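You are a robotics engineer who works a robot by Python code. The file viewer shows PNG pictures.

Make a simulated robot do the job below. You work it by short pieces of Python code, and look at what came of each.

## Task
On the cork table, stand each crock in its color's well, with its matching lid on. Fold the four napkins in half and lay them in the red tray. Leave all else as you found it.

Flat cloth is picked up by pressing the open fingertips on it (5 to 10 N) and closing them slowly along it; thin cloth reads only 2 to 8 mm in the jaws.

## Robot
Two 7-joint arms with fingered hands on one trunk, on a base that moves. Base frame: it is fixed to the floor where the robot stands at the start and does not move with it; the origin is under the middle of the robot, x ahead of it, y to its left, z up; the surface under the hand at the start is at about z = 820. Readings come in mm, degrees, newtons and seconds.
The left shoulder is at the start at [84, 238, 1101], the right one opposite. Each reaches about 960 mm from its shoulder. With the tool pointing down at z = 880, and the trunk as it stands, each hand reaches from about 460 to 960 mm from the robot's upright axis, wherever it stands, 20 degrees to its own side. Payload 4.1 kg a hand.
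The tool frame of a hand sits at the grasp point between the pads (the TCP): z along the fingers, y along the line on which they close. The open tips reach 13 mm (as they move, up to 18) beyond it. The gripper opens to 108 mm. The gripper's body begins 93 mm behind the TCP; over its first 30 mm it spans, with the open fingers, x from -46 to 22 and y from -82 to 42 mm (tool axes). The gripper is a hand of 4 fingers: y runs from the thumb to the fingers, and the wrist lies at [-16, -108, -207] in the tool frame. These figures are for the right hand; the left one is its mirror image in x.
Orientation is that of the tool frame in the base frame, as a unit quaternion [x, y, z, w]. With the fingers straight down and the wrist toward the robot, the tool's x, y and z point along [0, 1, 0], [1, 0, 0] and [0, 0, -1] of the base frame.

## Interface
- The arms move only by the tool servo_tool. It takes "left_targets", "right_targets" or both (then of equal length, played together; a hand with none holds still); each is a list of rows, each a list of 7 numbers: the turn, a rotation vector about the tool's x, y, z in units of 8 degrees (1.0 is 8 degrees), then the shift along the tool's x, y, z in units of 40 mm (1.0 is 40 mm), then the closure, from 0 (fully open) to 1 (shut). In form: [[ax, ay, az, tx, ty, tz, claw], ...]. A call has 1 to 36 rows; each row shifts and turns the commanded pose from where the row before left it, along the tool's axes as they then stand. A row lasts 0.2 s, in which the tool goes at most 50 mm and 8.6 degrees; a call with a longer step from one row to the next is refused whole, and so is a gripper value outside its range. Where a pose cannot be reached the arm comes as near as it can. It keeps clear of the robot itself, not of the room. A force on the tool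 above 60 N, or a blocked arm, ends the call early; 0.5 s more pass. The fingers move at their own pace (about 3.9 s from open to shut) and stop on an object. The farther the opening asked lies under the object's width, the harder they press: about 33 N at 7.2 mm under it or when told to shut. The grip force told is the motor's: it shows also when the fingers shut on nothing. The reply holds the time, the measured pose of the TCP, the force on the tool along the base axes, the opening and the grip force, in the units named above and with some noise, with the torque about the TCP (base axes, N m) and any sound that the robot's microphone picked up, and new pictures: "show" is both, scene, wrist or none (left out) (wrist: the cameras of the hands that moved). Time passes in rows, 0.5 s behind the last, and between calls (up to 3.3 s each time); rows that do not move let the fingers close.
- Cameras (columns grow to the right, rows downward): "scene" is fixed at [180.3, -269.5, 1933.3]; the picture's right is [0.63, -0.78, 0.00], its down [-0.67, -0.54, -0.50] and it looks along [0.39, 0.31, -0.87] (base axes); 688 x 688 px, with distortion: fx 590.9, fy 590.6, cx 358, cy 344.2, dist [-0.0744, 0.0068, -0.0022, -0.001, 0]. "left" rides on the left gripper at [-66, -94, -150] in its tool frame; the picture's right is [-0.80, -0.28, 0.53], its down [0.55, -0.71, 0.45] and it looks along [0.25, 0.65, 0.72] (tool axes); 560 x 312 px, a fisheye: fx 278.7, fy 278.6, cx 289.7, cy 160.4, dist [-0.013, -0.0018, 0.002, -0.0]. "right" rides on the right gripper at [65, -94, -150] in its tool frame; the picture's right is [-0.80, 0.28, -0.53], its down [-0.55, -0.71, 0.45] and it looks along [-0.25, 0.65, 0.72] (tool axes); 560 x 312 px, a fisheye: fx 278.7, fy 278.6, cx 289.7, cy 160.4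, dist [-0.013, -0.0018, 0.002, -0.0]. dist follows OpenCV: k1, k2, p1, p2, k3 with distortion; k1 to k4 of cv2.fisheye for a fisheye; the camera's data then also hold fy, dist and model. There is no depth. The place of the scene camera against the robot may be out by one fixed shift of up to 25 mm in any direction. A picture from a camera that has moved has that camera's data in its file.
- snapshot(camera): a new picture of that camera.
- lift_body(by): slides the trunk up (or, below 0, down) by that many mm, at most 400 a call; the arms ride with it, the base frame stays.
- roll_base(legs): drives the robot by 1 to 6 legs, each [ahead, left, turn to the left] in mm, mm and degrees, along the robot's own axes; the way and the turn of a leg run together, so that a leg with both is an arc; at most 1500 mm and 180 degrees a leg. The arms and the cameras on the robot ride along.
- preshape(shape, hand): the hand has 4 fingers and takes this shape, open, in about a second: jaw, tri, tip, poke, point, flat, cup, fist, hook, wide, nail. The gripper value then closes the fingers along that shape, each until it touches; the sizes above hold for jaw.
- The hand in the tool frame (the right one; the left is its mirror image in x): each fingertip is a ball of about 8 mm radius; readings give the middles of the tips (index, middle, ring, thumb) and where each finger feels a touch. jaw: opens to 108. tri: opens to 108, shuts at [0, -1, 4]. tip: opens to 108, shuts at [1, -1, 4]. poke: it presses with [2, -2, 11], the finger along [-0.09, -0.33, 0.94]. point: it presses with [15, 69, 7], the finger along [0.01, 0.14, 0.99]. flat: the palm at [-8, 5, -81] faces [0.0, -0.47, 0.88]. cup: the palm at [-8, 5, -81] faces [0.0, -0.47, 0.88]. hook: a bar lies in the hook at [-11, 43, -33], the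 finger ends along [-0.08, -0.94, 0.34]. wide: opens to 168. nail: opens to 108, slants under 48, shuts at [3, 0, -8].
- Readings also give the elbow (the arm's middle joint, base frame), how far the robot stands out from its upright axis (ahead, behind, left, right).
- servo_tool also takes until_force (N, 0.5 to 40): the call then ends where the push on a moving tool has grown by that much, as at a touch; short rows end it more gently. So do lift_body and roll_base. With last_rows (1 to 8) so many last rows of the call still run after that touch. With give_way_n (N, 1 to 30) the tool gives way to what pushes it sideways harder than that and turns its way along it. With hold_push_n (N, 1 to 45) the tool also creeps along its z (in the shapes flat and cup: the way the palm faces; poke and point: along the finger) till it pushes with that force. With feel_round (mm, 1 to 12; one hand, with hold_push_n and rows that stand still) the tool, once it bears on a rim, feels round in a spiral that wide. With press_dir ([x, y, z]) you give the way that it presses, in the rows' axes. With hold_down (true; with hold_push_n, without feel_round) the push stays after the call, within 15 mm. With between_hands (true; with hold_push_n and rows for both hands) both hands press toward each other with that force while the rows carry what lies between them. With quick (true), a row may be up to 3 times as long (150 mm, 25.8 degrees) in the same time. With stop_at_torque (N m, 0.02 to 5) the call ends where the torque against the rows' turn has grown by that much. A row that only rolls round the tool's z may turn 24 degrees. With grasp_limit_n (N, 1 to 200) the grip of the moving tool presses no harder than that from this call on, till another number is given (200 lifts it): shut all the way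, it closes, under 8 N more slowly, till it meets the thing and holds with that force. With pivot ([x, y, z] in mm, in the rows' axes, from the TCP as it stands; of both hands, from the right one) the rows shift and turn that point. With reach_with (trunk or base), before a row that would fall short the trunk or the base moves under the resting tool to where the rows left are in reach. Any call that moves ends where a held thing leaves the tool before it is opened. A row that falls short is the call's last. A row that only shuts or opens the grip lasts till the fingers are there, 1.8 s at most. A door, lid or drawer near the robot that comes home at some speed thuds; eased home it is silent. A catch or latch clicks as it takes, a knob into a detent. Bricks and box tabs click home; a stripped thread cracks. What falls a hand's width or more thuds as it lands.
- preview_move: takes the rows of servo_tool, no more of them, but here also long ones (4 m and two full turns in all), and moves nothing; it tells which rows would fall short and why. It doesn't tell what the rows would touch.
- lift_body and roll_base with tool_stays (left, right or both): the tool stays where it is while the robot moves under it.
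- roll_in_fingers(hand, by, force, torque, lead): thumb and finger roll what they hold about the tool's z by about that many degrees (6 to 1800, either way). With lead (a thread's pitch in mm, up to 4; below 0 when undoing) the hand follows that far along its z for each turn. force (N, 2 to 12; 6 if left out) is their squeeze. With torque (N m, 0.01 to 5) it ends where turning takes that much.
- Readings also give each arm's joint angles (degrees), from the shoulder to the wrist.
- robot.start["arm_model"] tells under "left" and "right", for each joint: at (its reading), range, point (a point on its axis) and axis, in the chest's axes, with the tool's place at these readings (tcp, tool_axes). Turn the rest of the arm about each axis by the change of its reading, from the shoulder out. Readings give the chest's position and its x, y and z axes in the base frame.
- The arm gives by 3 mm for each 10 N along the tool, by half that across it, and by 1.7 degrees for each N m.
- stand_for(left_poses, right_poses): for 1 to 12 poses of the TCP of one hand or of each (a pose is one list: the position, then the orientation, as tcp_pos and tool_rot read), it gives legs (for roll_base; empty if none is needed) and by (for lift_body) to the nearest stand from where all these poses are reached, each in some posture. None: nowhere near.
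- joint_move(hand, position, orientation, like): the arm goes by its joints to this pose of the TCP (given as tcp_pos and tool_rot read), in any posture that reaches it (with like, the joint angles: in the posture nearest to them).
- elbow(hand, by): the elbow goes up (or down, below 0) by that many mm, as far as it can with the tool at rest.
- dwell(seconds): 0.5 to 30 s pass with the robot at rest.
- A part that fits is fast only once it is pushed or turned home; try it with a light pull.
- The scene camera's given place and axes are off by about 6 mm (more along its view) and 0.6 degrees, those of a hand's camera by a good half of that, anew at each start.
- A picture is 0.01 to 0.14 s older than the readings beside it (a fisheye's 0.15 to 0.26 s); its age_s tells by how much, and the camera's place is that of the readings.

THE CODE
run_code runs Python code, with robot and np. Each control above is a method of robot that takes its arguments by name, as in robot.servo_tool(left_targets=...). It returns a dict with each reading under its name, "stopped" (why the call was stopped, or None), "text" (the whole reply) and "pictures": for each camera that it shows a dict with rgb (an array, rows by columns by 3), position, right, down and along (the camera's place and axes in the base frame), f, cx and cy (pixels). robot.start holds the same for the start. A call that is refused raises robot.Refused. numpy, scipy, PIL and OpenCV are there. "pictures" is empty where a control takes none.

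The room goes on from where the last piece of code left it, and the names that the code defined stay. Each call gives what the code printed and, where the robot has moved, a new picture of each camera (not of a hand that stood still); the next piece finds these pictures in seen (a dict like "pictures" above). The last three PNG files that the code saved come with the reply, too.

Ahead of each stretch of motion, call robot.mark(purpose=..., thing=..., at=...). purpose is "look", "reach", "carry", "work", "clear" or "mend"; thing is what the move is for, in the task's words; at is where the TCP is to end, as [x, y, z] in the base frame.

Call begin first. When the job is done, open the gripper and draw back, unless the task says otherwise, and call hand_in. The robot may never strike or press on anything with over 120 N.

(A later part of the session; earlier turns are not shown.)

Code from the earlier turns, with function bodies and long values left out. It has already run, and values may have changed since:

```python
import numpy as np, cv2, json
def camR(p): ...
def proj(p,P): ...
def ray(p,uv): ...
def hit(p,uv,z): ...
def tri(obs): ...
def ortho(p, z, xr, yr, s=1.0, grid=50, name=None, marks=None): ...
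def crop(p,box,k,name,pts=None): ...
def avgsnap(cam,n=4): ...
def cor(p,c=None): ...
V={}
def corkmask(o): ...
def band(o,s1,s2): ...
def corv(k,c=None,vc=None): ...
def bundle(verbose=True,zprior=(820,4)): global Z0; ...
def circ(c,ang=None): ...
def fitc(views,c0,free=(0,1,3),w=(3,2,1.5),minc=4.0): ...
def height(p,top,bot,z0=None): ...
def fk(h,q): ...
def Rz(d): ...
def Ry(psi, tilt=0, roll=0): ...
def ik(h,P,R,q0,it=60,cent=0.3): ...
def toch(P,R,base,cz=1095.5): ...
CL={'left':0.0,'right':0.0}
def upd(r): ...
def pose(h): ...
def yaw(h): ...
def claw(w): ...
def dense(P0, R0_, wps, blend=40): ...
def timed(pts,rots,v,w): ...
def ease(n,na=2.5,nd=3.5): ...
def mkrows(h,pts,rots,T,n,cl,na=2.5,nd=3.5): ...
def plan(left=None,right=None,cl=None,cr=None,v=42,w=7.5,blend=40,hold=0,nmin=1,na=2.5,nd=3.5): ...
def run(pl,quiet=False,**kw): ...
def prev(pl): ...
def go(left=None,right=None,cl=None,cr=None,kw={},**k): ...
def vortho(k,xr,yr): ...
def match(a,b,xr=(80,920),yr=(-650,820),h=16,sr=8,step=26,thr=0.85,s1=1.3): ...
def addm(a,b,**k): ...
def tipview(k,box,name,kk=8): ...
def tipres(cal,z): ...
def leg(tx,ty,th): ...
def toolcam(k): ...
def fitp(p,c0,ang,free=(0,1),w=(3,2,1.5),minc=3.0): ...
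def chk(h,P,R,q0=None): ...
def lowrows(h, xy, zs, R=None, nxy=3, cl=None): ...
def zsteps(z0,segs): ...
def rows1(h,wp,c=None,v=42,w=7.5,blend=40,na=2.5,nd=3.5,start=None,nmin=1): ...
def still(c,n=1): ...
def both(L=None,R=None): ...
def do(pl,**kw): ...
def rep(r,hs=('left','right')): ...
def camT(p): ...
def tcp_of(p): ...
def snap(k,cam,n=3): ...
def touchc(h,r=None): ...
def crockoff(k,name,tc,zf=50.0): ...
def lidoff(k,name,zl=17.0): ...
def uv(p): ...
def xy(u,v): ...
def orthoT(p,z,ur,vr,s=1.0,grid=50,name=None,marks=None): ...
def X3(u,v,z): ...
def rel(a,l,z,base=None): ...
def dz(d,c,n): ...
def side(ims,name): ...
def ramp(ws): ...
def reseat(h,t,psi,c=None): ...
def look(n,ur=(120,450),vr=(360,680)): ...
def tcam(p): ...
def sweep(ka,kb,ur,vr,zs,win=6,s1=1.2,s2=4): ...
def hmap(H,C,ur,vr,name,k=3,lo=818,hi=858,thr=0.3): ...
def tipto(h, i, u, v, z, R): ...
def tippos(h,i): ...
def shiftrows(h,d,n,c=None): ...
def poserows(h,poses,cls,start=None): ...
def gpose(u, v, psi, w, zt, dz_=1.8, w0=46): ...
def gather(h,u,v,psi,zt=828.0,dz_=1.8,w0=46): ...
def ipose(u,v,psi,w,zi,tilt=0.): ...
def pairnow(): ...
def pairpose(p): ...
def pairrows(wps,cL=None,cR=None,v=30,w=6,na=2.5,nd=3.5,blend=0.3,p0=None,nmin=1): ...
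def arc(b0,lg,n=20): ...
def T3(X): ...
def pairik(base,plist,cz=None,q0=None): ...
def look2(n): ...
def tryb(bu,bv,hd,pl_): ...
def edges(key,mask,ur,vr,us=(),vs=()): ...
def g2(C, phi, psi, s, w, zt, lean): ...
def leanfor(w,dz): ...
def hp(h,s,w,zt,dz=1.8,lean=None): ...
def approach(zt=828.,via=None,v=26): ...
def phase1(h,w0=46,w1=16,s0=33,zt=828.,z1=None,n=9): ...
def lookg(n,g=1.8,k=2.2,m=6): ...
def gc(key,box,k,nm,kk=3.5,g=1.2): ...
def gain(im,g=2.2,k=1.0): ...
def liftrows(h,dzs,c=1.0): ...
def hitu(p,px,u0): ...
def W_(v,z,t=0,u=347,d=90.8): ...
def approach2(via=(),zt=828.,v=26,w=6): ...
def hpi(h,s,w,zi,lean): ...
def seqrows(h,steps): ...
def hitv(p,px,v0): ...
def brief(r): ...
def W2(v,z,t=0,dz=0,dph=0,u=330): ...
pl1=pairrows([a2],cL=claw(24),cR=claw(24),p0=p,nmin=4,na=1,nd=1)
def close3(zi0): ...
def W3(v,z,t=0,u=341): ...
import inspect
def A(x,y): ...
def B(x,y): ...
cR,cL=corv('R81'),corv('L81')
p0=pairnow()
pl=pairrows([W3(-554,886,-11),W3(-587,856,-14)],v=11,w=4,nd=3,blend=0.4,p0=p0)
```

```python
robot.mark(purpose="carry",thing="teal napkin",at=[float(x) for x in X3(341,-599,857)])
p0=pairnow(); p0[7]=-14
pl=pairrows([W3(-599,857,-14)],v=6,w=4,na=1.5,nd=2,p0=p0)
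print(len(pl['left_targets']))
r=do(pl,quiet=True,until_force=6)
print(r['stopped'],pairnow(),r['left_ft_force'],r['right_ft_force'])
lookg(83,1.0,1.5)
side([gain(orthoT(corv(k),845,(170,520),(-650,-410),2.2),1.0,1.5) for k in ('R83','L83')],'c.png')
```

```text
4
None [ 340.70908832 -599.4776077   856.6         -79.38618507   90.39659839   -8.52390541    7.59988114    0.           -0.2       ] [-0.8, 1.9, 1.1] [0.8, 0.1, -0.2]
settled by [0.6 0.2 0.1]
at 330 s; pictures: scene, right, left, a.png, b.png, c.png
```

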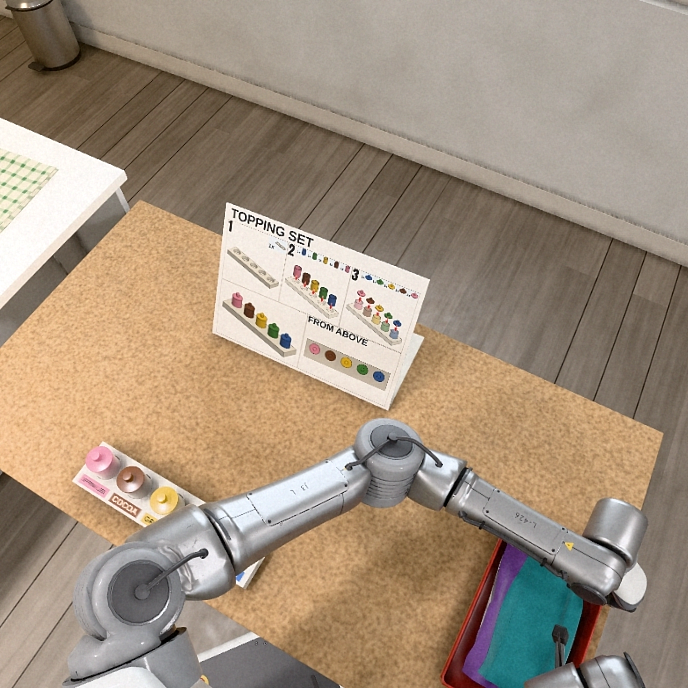

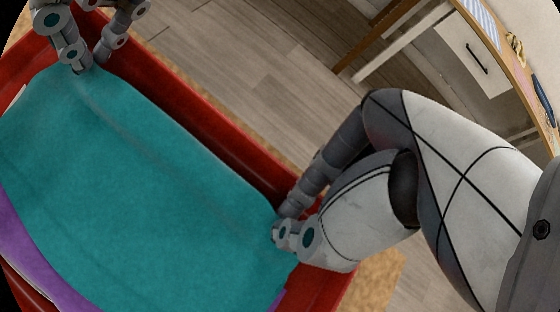

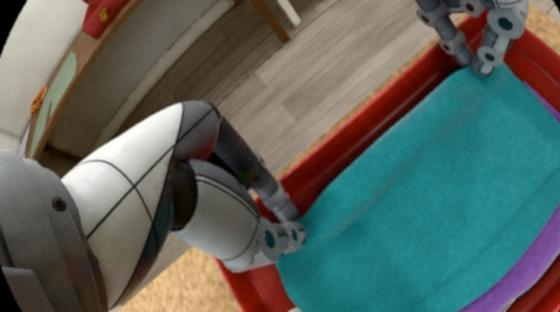

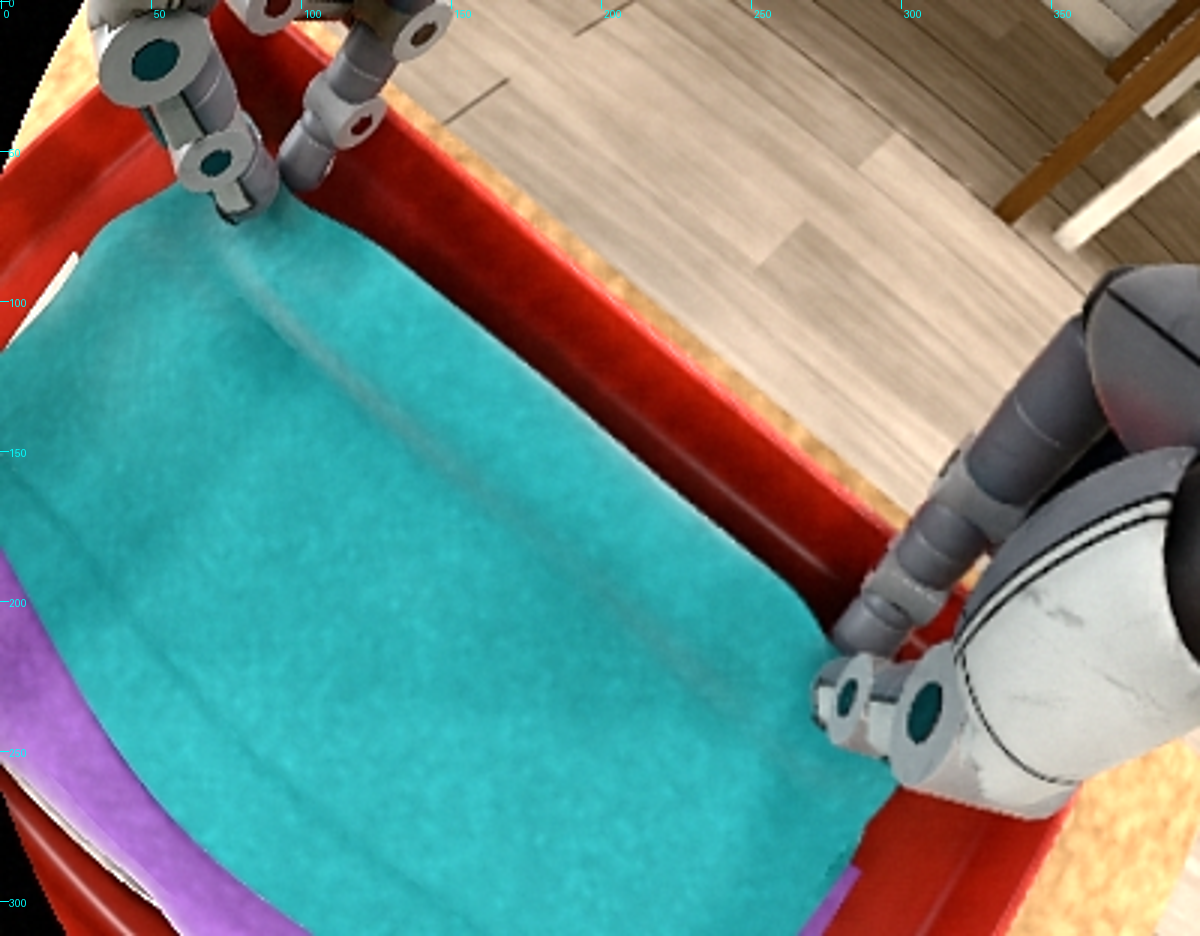

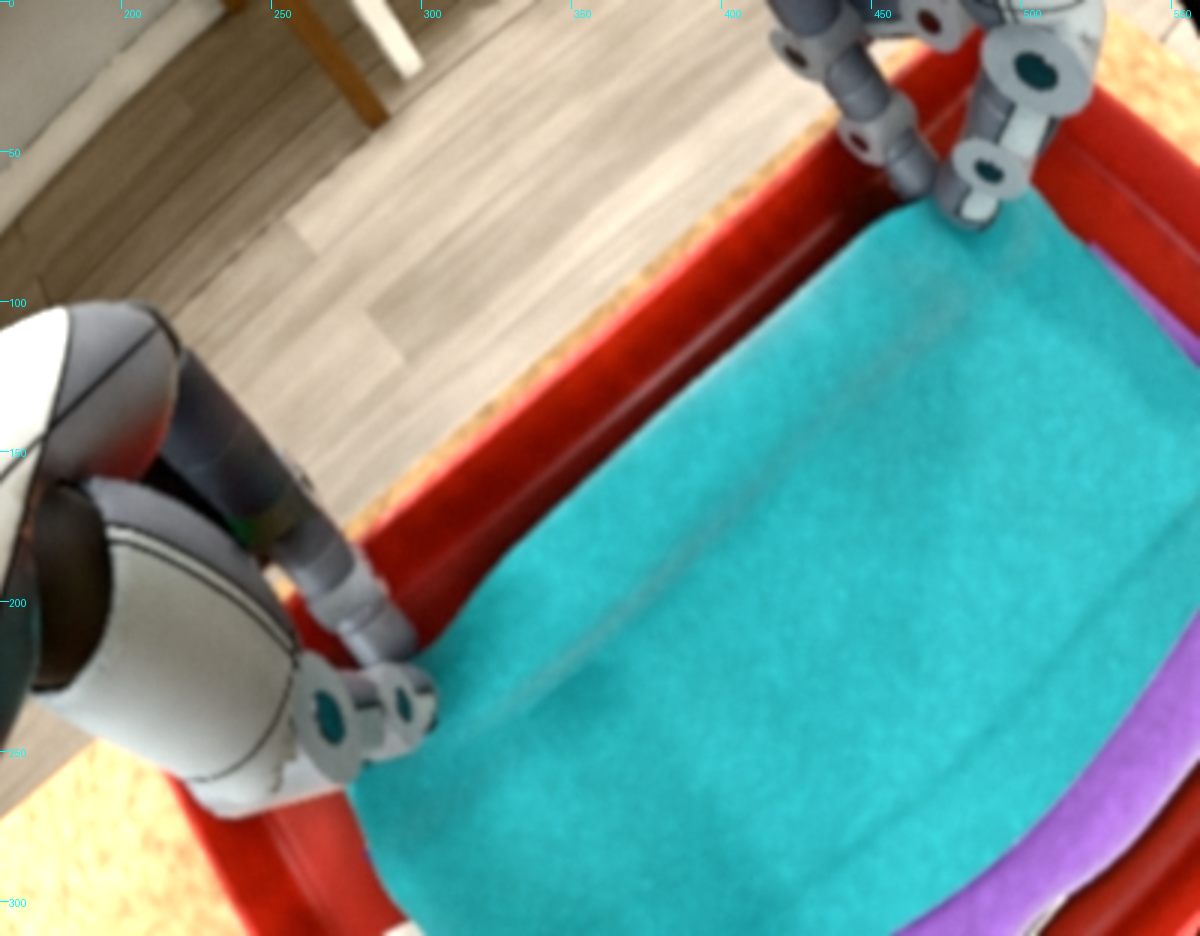

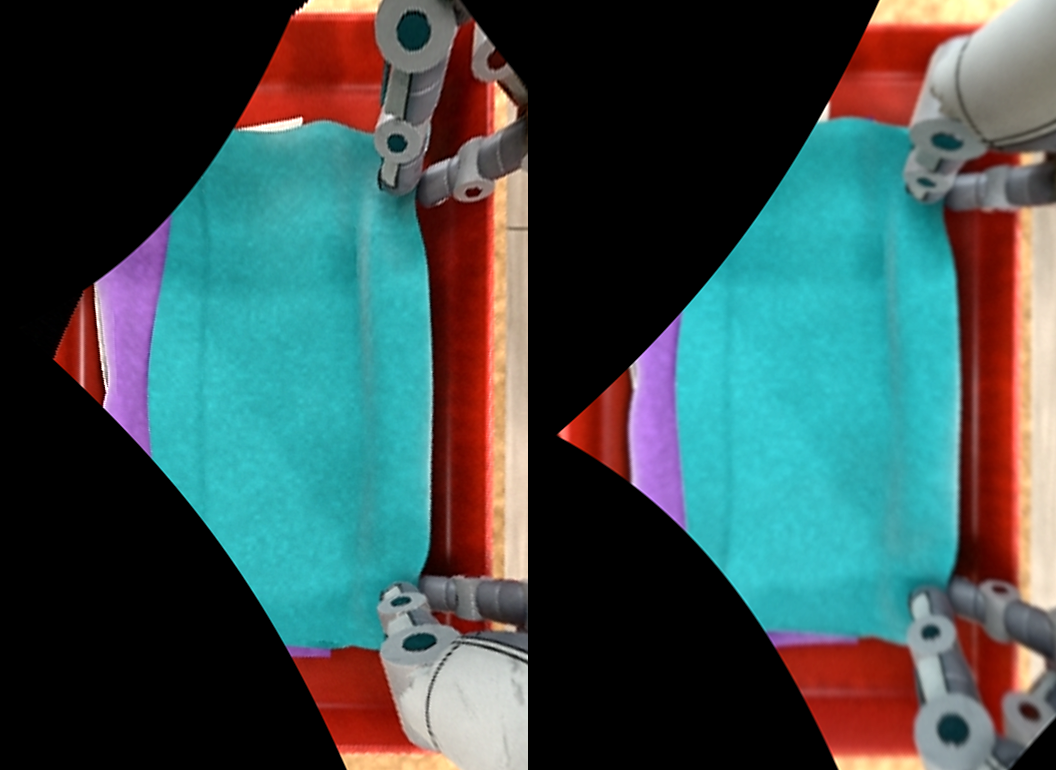

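```python
top=W3(-545,985,0)
robot.mark(purpose="clear",thing="teal napkin",at=[float(x) for x in X3(341,-545,985)])
p0=pairnow(); p0[7]=-14
p1=W3(-586,859,-14)
pl1=pairrows([p1],cL=[1-(1-claw(26))*t for t in (0.25,0.5,0.75,1,1)],cR=[1-(1-claw(26))*t for t in (0.25,0.5,0.75,1,1)],v=6,w=4,na=1,nd=1,p0=p0,nmin=5)
print(np.round(pl1['left_targets'],2))
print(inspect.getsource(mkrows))
```

```text
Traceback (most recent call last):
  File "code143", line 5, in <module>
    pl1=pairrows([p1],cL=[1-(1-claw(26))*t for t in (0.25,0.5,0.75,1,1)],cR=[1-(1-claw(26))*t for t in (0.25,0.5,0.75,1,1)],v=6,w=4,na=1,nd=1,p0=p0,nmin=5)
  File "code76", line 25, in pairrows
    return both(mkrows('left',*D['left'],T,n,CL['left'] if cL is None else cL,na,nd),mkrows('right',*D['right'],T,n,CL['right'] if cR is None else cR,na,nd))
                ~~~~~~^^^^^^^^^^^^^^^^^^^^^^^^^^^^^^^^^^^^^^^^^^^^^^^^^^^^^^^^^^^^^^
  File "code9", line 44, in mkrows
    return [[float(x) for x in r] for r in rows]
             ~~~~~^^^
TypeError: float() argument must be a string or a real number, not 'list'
at 330 s; pictures: none, as the robot has not moved
```

```python
pl1=pairrows([p1],v=6,w=4,na=1,nd=1,p0=p0,nmin=5)
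n1=len(pl1['left_targets'])
for k in pl1:
    for i,row in enumerate(pl1[k]): row[6]=float(1-(1-claw(28))*min(1,(i+1)/4))
pl2=pairrows([W3(-586,905,-12),top],cL=claw(28),cR=claw(28),v=20,w=4,na=3,nd=3,blend=0.4,p0=p1)
n2=len(pl2['left_targets'])
for k in pl2:
    for i,row in enumerate(pl2[k]): row[6]=float(claw(28)*(1-np.clip((i-3)/(n2-4),0,1)*0.6))
pl={k:pl1[k]+pl2[k] for k in pl1}
print(np.round(pl['left_targets'],2))
print(robot.preview_move(**pl)['text'])
```

```text
[[ 0.    0.   -0.01 -0.01 -0.04  0.    0.94]
 [ 0.    0.   -0.01 -0.01 -0.08  0.    0.87]
 [ 0.    0.   -0.01 -0.01 -0.08  0.    0.81]
 [ 0.    0.   -0.01 -0.01 -0.08  0.    0.74]
 [ 0.    0.   -0.01 -0.01 -0.04  0.    0.74]
 [-0.02  0.   -0.   -0.   -0.02 -0.08  0.74]
 [-0.05  0.01 -0.   -0.01 -0.06 -0.23  0.74]
 [-0.09  0.01 -0.   -0.01 -0.09 -0.39  0.74]
 [-0.19  0.03  0.   -0.03 -0.19 -0.44  0.74]
 [-0.27  0.04 -0.   -0.04 -0.25 -0.41  0.67]
 [-0.31  0.04 -0.   -0.04 -0.27 -0.39  0.59]
 [-0.32  0.04  0.   -0.04 -0.26 -0.4   0.52]
 [-0.27  0.04  0.   -0.03 -0.2  -0.34  0.44]
 [-0.16  0.02 -0.   -0.02 -0.12 -0.21  0.37]
 [-0.05  0.01  0.   -0.01 -0.04 -0.07  0.3 ]]
every row is in reach
left fingertips at the last pose, as now bent (base frame): [[521.0, -463.0, 982.0], [531.0, -454.0, 1049.0], [550.0, -451.0, 1056.0], [521.0, -447.0, 983.0]]
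right fingertips at the last pose, as now bent (base frame): [[348.0, -495.0, 982.0], [334.0, -490.0, 1049.0], [317.0, -495.0, 1056.0], [342.0, -481.0, 983.0]]
at 330 s; pictures: scene
```

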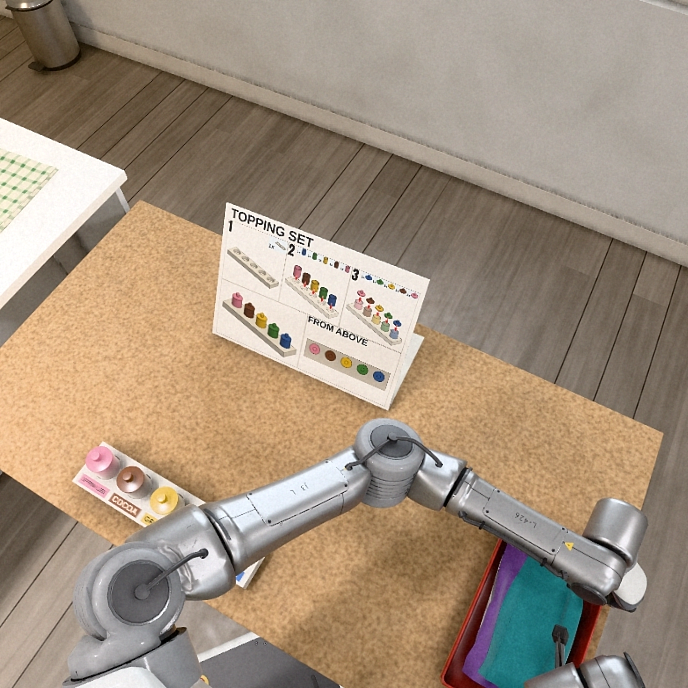

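```python
robot.mark(purpose="clear",thing="teal napkin",at=[float(x) for x in X3(341,-545,985)])
r=do(pl,quiet=True)
print(r['stopped'],pairnow(),r['left_ft_force'],r['right_ft_force'],r['left_width'],r['right_width'],CL)
lookg(84,1.0,1.5)
side([gain(orthoT(corv(k),845,(170,520),(-650,-410),2.2),1.0,1.5) for k in ('R84','L84')],'c.png')
```

```text
None [ 340.07814193 -544.44103435  985.45        -79.36864494   90.24916897   -7.65288325    7.67187239    0.           -0.05      ] [-0.4, 1.4, -0.5] [-1.0, -1.0, 0.1] 67.1 67.5 {'left': 0.2962962962962963, 'right': 0.2962962962962963}
settled by [ 0.5  0.1 -0. ]
at 333 s; pictures: scene, right, left, a.png, b.png, c.png
```

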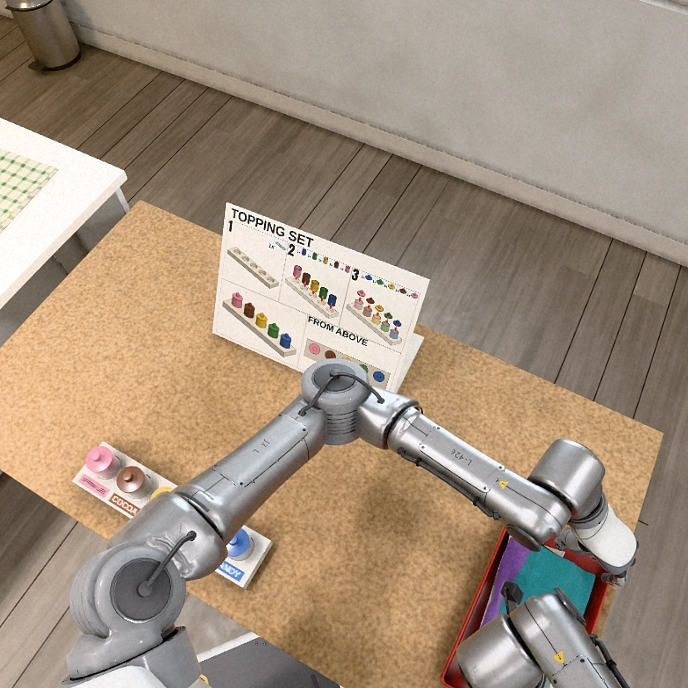

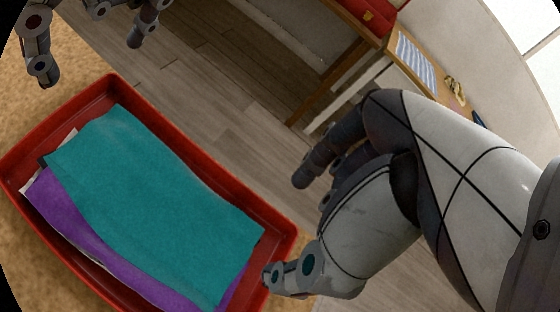

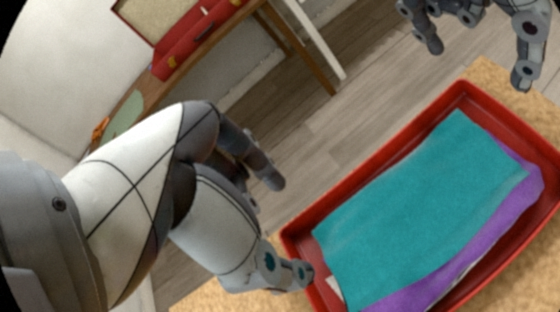

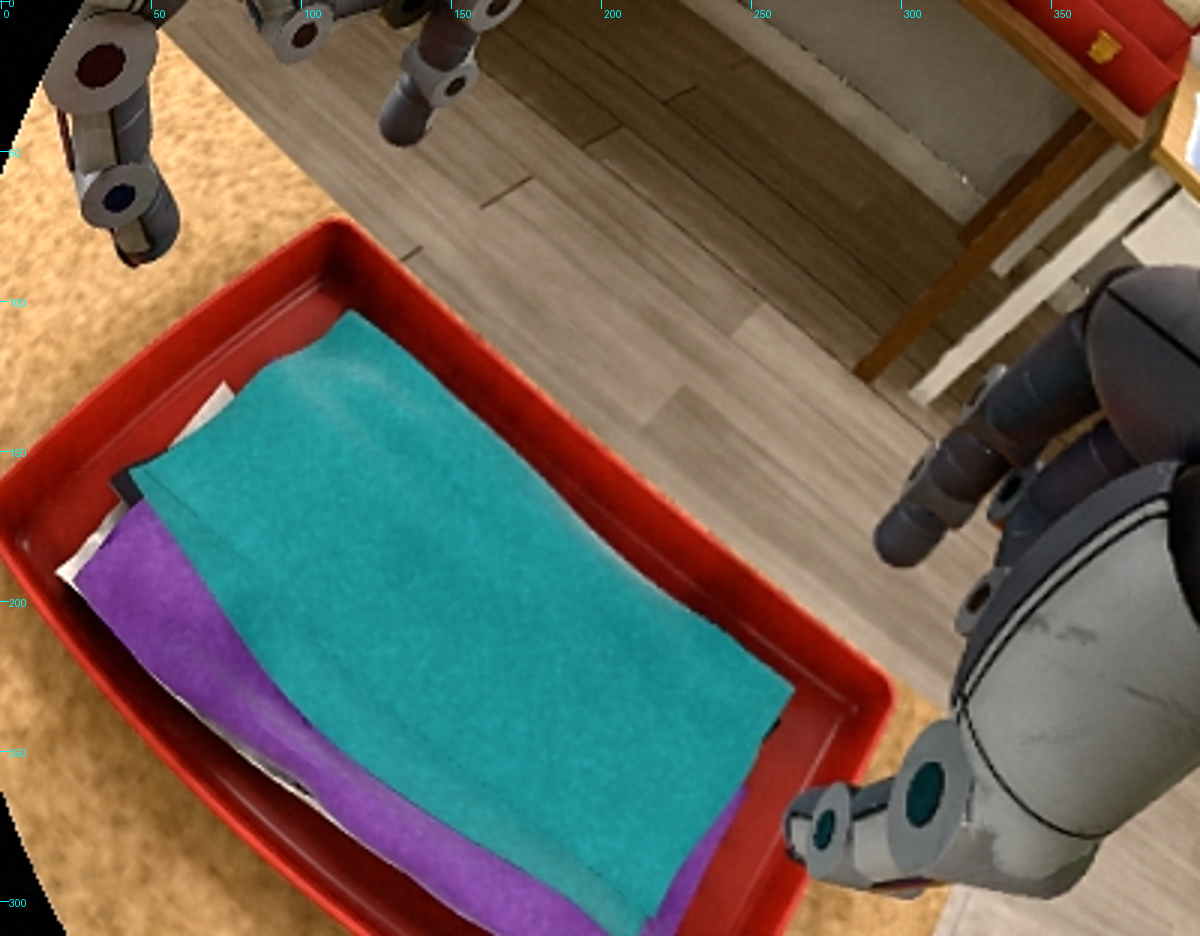

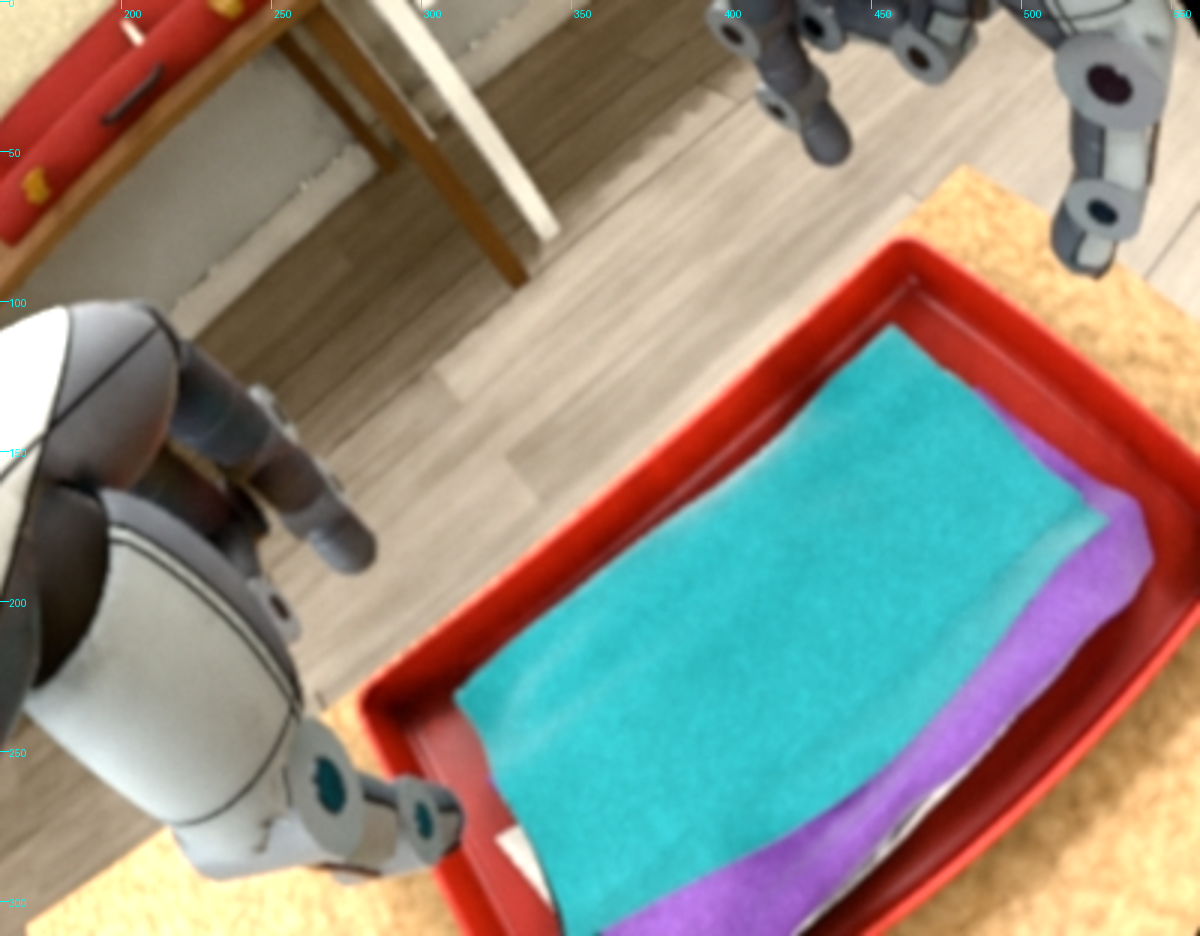

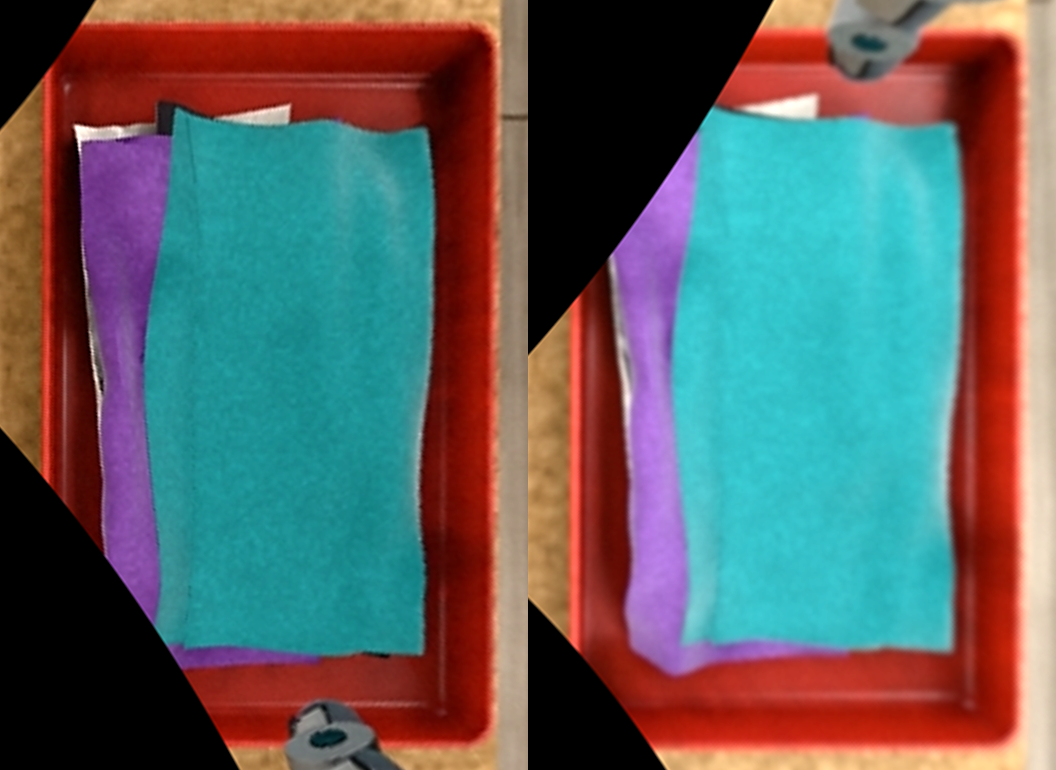

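```python
end=W3(-560,1090,0,u=300)
pl=pairrows([end],cL=0.0,cR=0.0,v=22,w=4,na=2.5,nd=3)
print(len(pl['left_targets']),robot.preview_move(**pl)['text'])
```

```text
8 every row is in reach
left fingertips at the last pose, as now bent (base frame): [[487.0, -524.0, 1086.0], [494.0, -476.0, 1141.0], [512.0, -471.0, 1150.0], [489.0, -436.0, 1087.0]]
right fingertips at the last pose, as now bent (base frame): [[321.0, -554.0, 1086.0], [297.0, -512.0, 1141.0], [278.0, -513.0, 1150.0], [288.0, -472.0, 1087.0]]
at 333 s; pictures: scene
```

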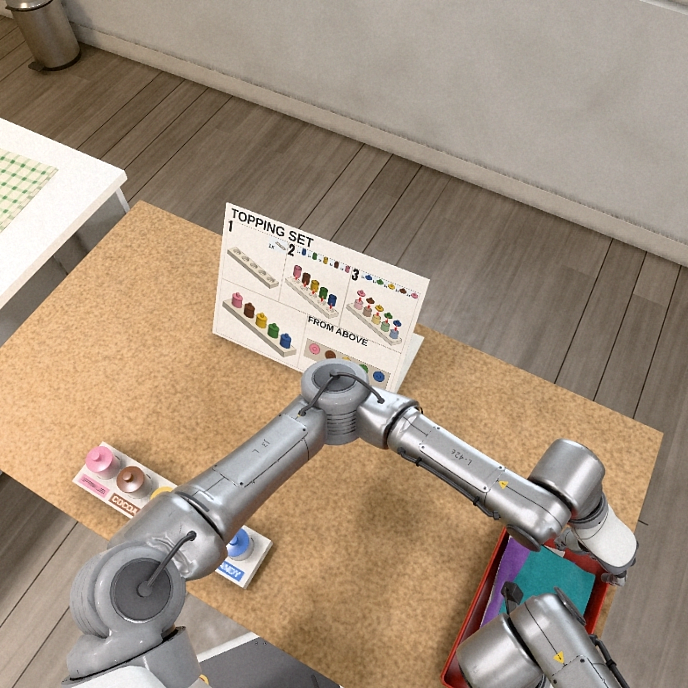

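```python
robot.mark(purpose="clear",thing="red tray",at=[float(x) for x in X3(300,-560,1090)])
r=do(pl,quiet=True)
print(r['stopped'],pairnow(),r['left_width'],r['right_width'])
snap('S85','scene',8); snap('R85','right',6); snap('L85','left',6)
gc('S85',(50,420,300,610),4,'a.png',1.0,1.0)
side([gain(orthoT(corv(k),845,(150,540),(-670,-390),2.0),1.0,1.5) for k in ('R85','L85')],'c.png')
ks=[k for k in V if k.startswith('S')]; print(ks)
from PIL import Image
tiles=[np.array(Image.fromarray(np.clip(V[k]['rgb'],0,255).astype(np.uint8)[420:610,50:300])) for k in ks[-12:] if V[k]['rgb'].shape[0]==688]
while len(tiles)%4: tiles.append(tiles[-1]*0)
Image.fromarray(np.vstack([np.hstack(tiles[i:i+4]) for i in range(0,len(tiles),4)])).save('b.png')
```

```text
None [ 299.10387952 -560.28945131 1090.2         -79.68952637   91.07057703   -7.79010234    8.10535573    0.           -0.2       ] 102.2 103.4
settled by [ 0.6  0.3 -0. ]
['S0', 'S1', 'S2', 'S3', 'S4', 'S6', 'S7', 'S8', 'S9', 'S10', 'S12', 'S16', 'S20', 'S22', 'S25', 'S27', 'S28', 'S29', 'S30', 'S31', 'S32', 'S33', 'S34', 'S35', 'S36', 'S37', 'S38', 'S39', 'S40', 'S41', 'S42', 'S43', 'S45', 'S48', 'S49', 'S50', 'S51', 'S55', 'S56', 'S57', 'S58', 'S59', 'S61', 'S62', 'S63', 'S64', 'S66', 'S67', 'S68', 'S69', 'S71', 'S72', 'S76', 'S79', 'S81', 'S82', 'S85']
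at 335 s; pictures: scene, right, left, a.png, c.png, b.png
```

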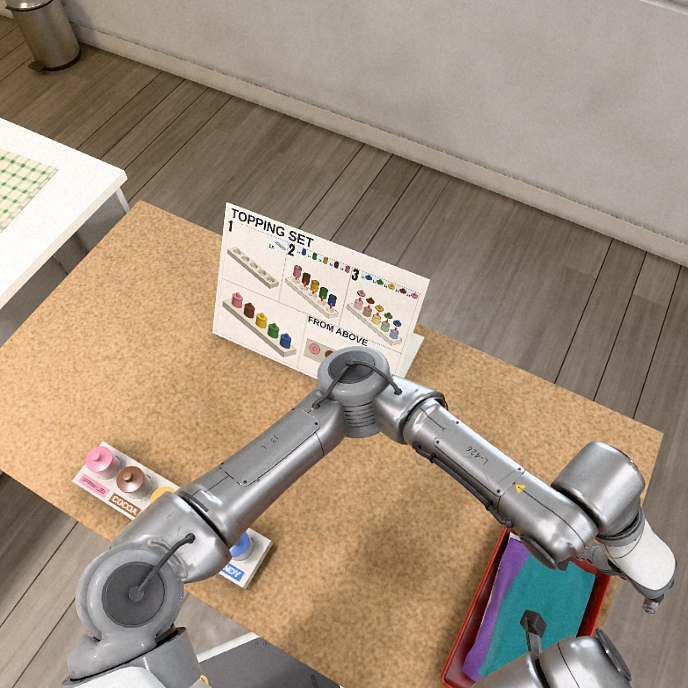

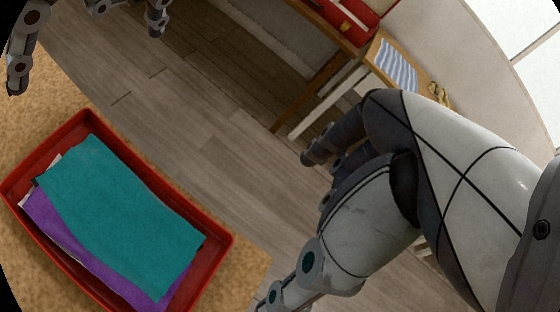

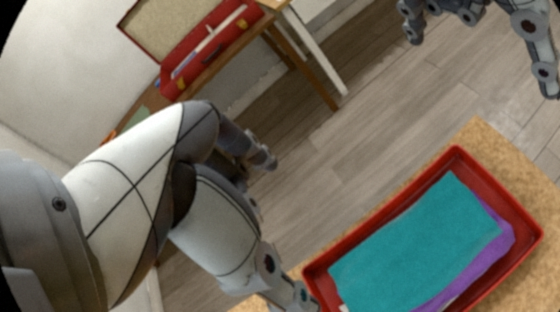

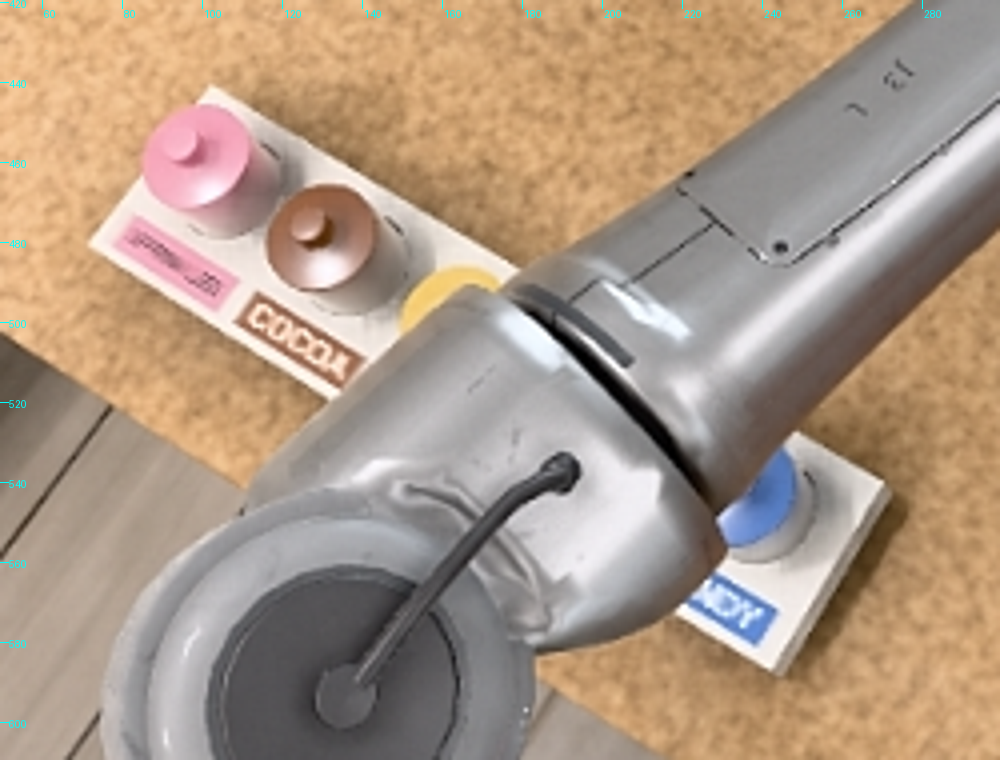

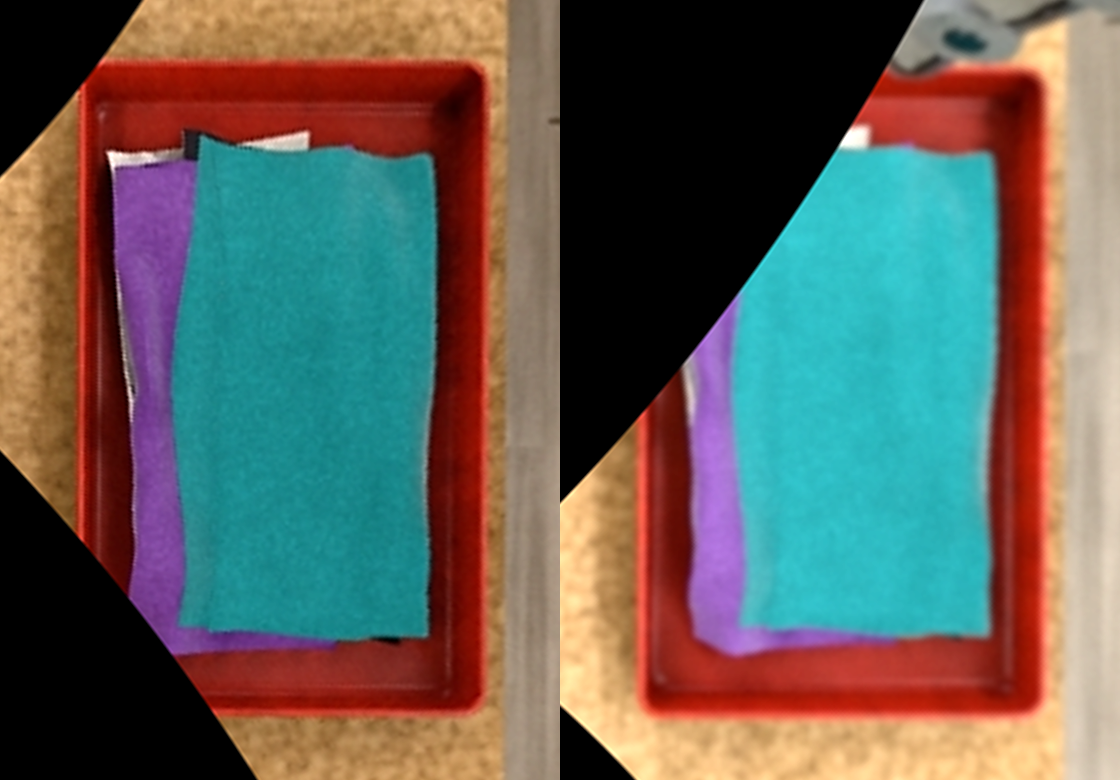

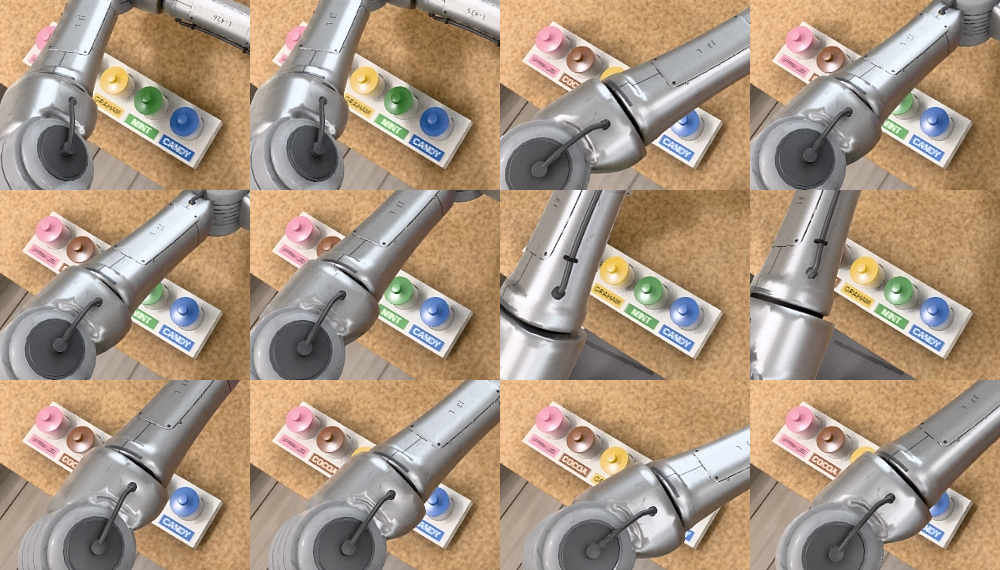

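```python
a=np.clip(V['S0']['rgb'],0,255).astype(np.uint8); b=np.clip(V['S85']['rgb'],0,255).astype(np.uint8)
Image.fromarray(np.hstack([a,b])).save('a.png')
```

```text
at 335 s; pictures: a.png
```

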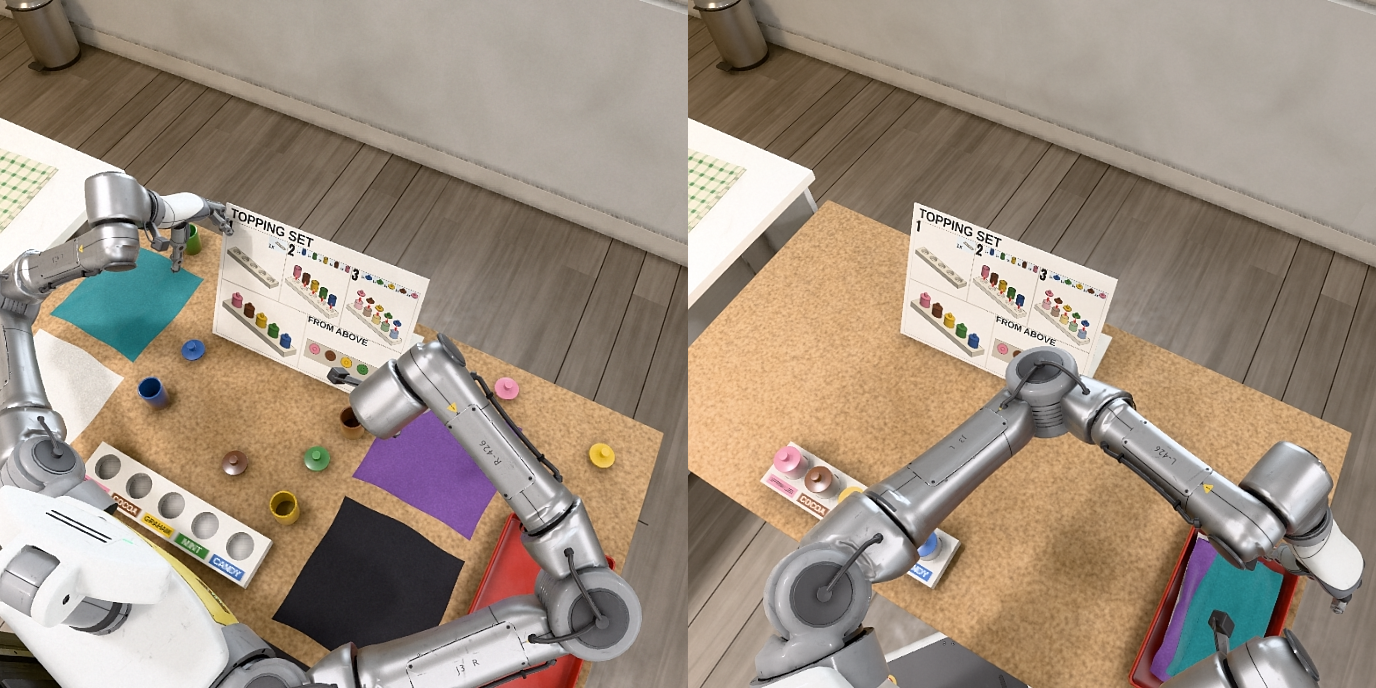

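Request:
hand_in()

```text
Handed in.
```

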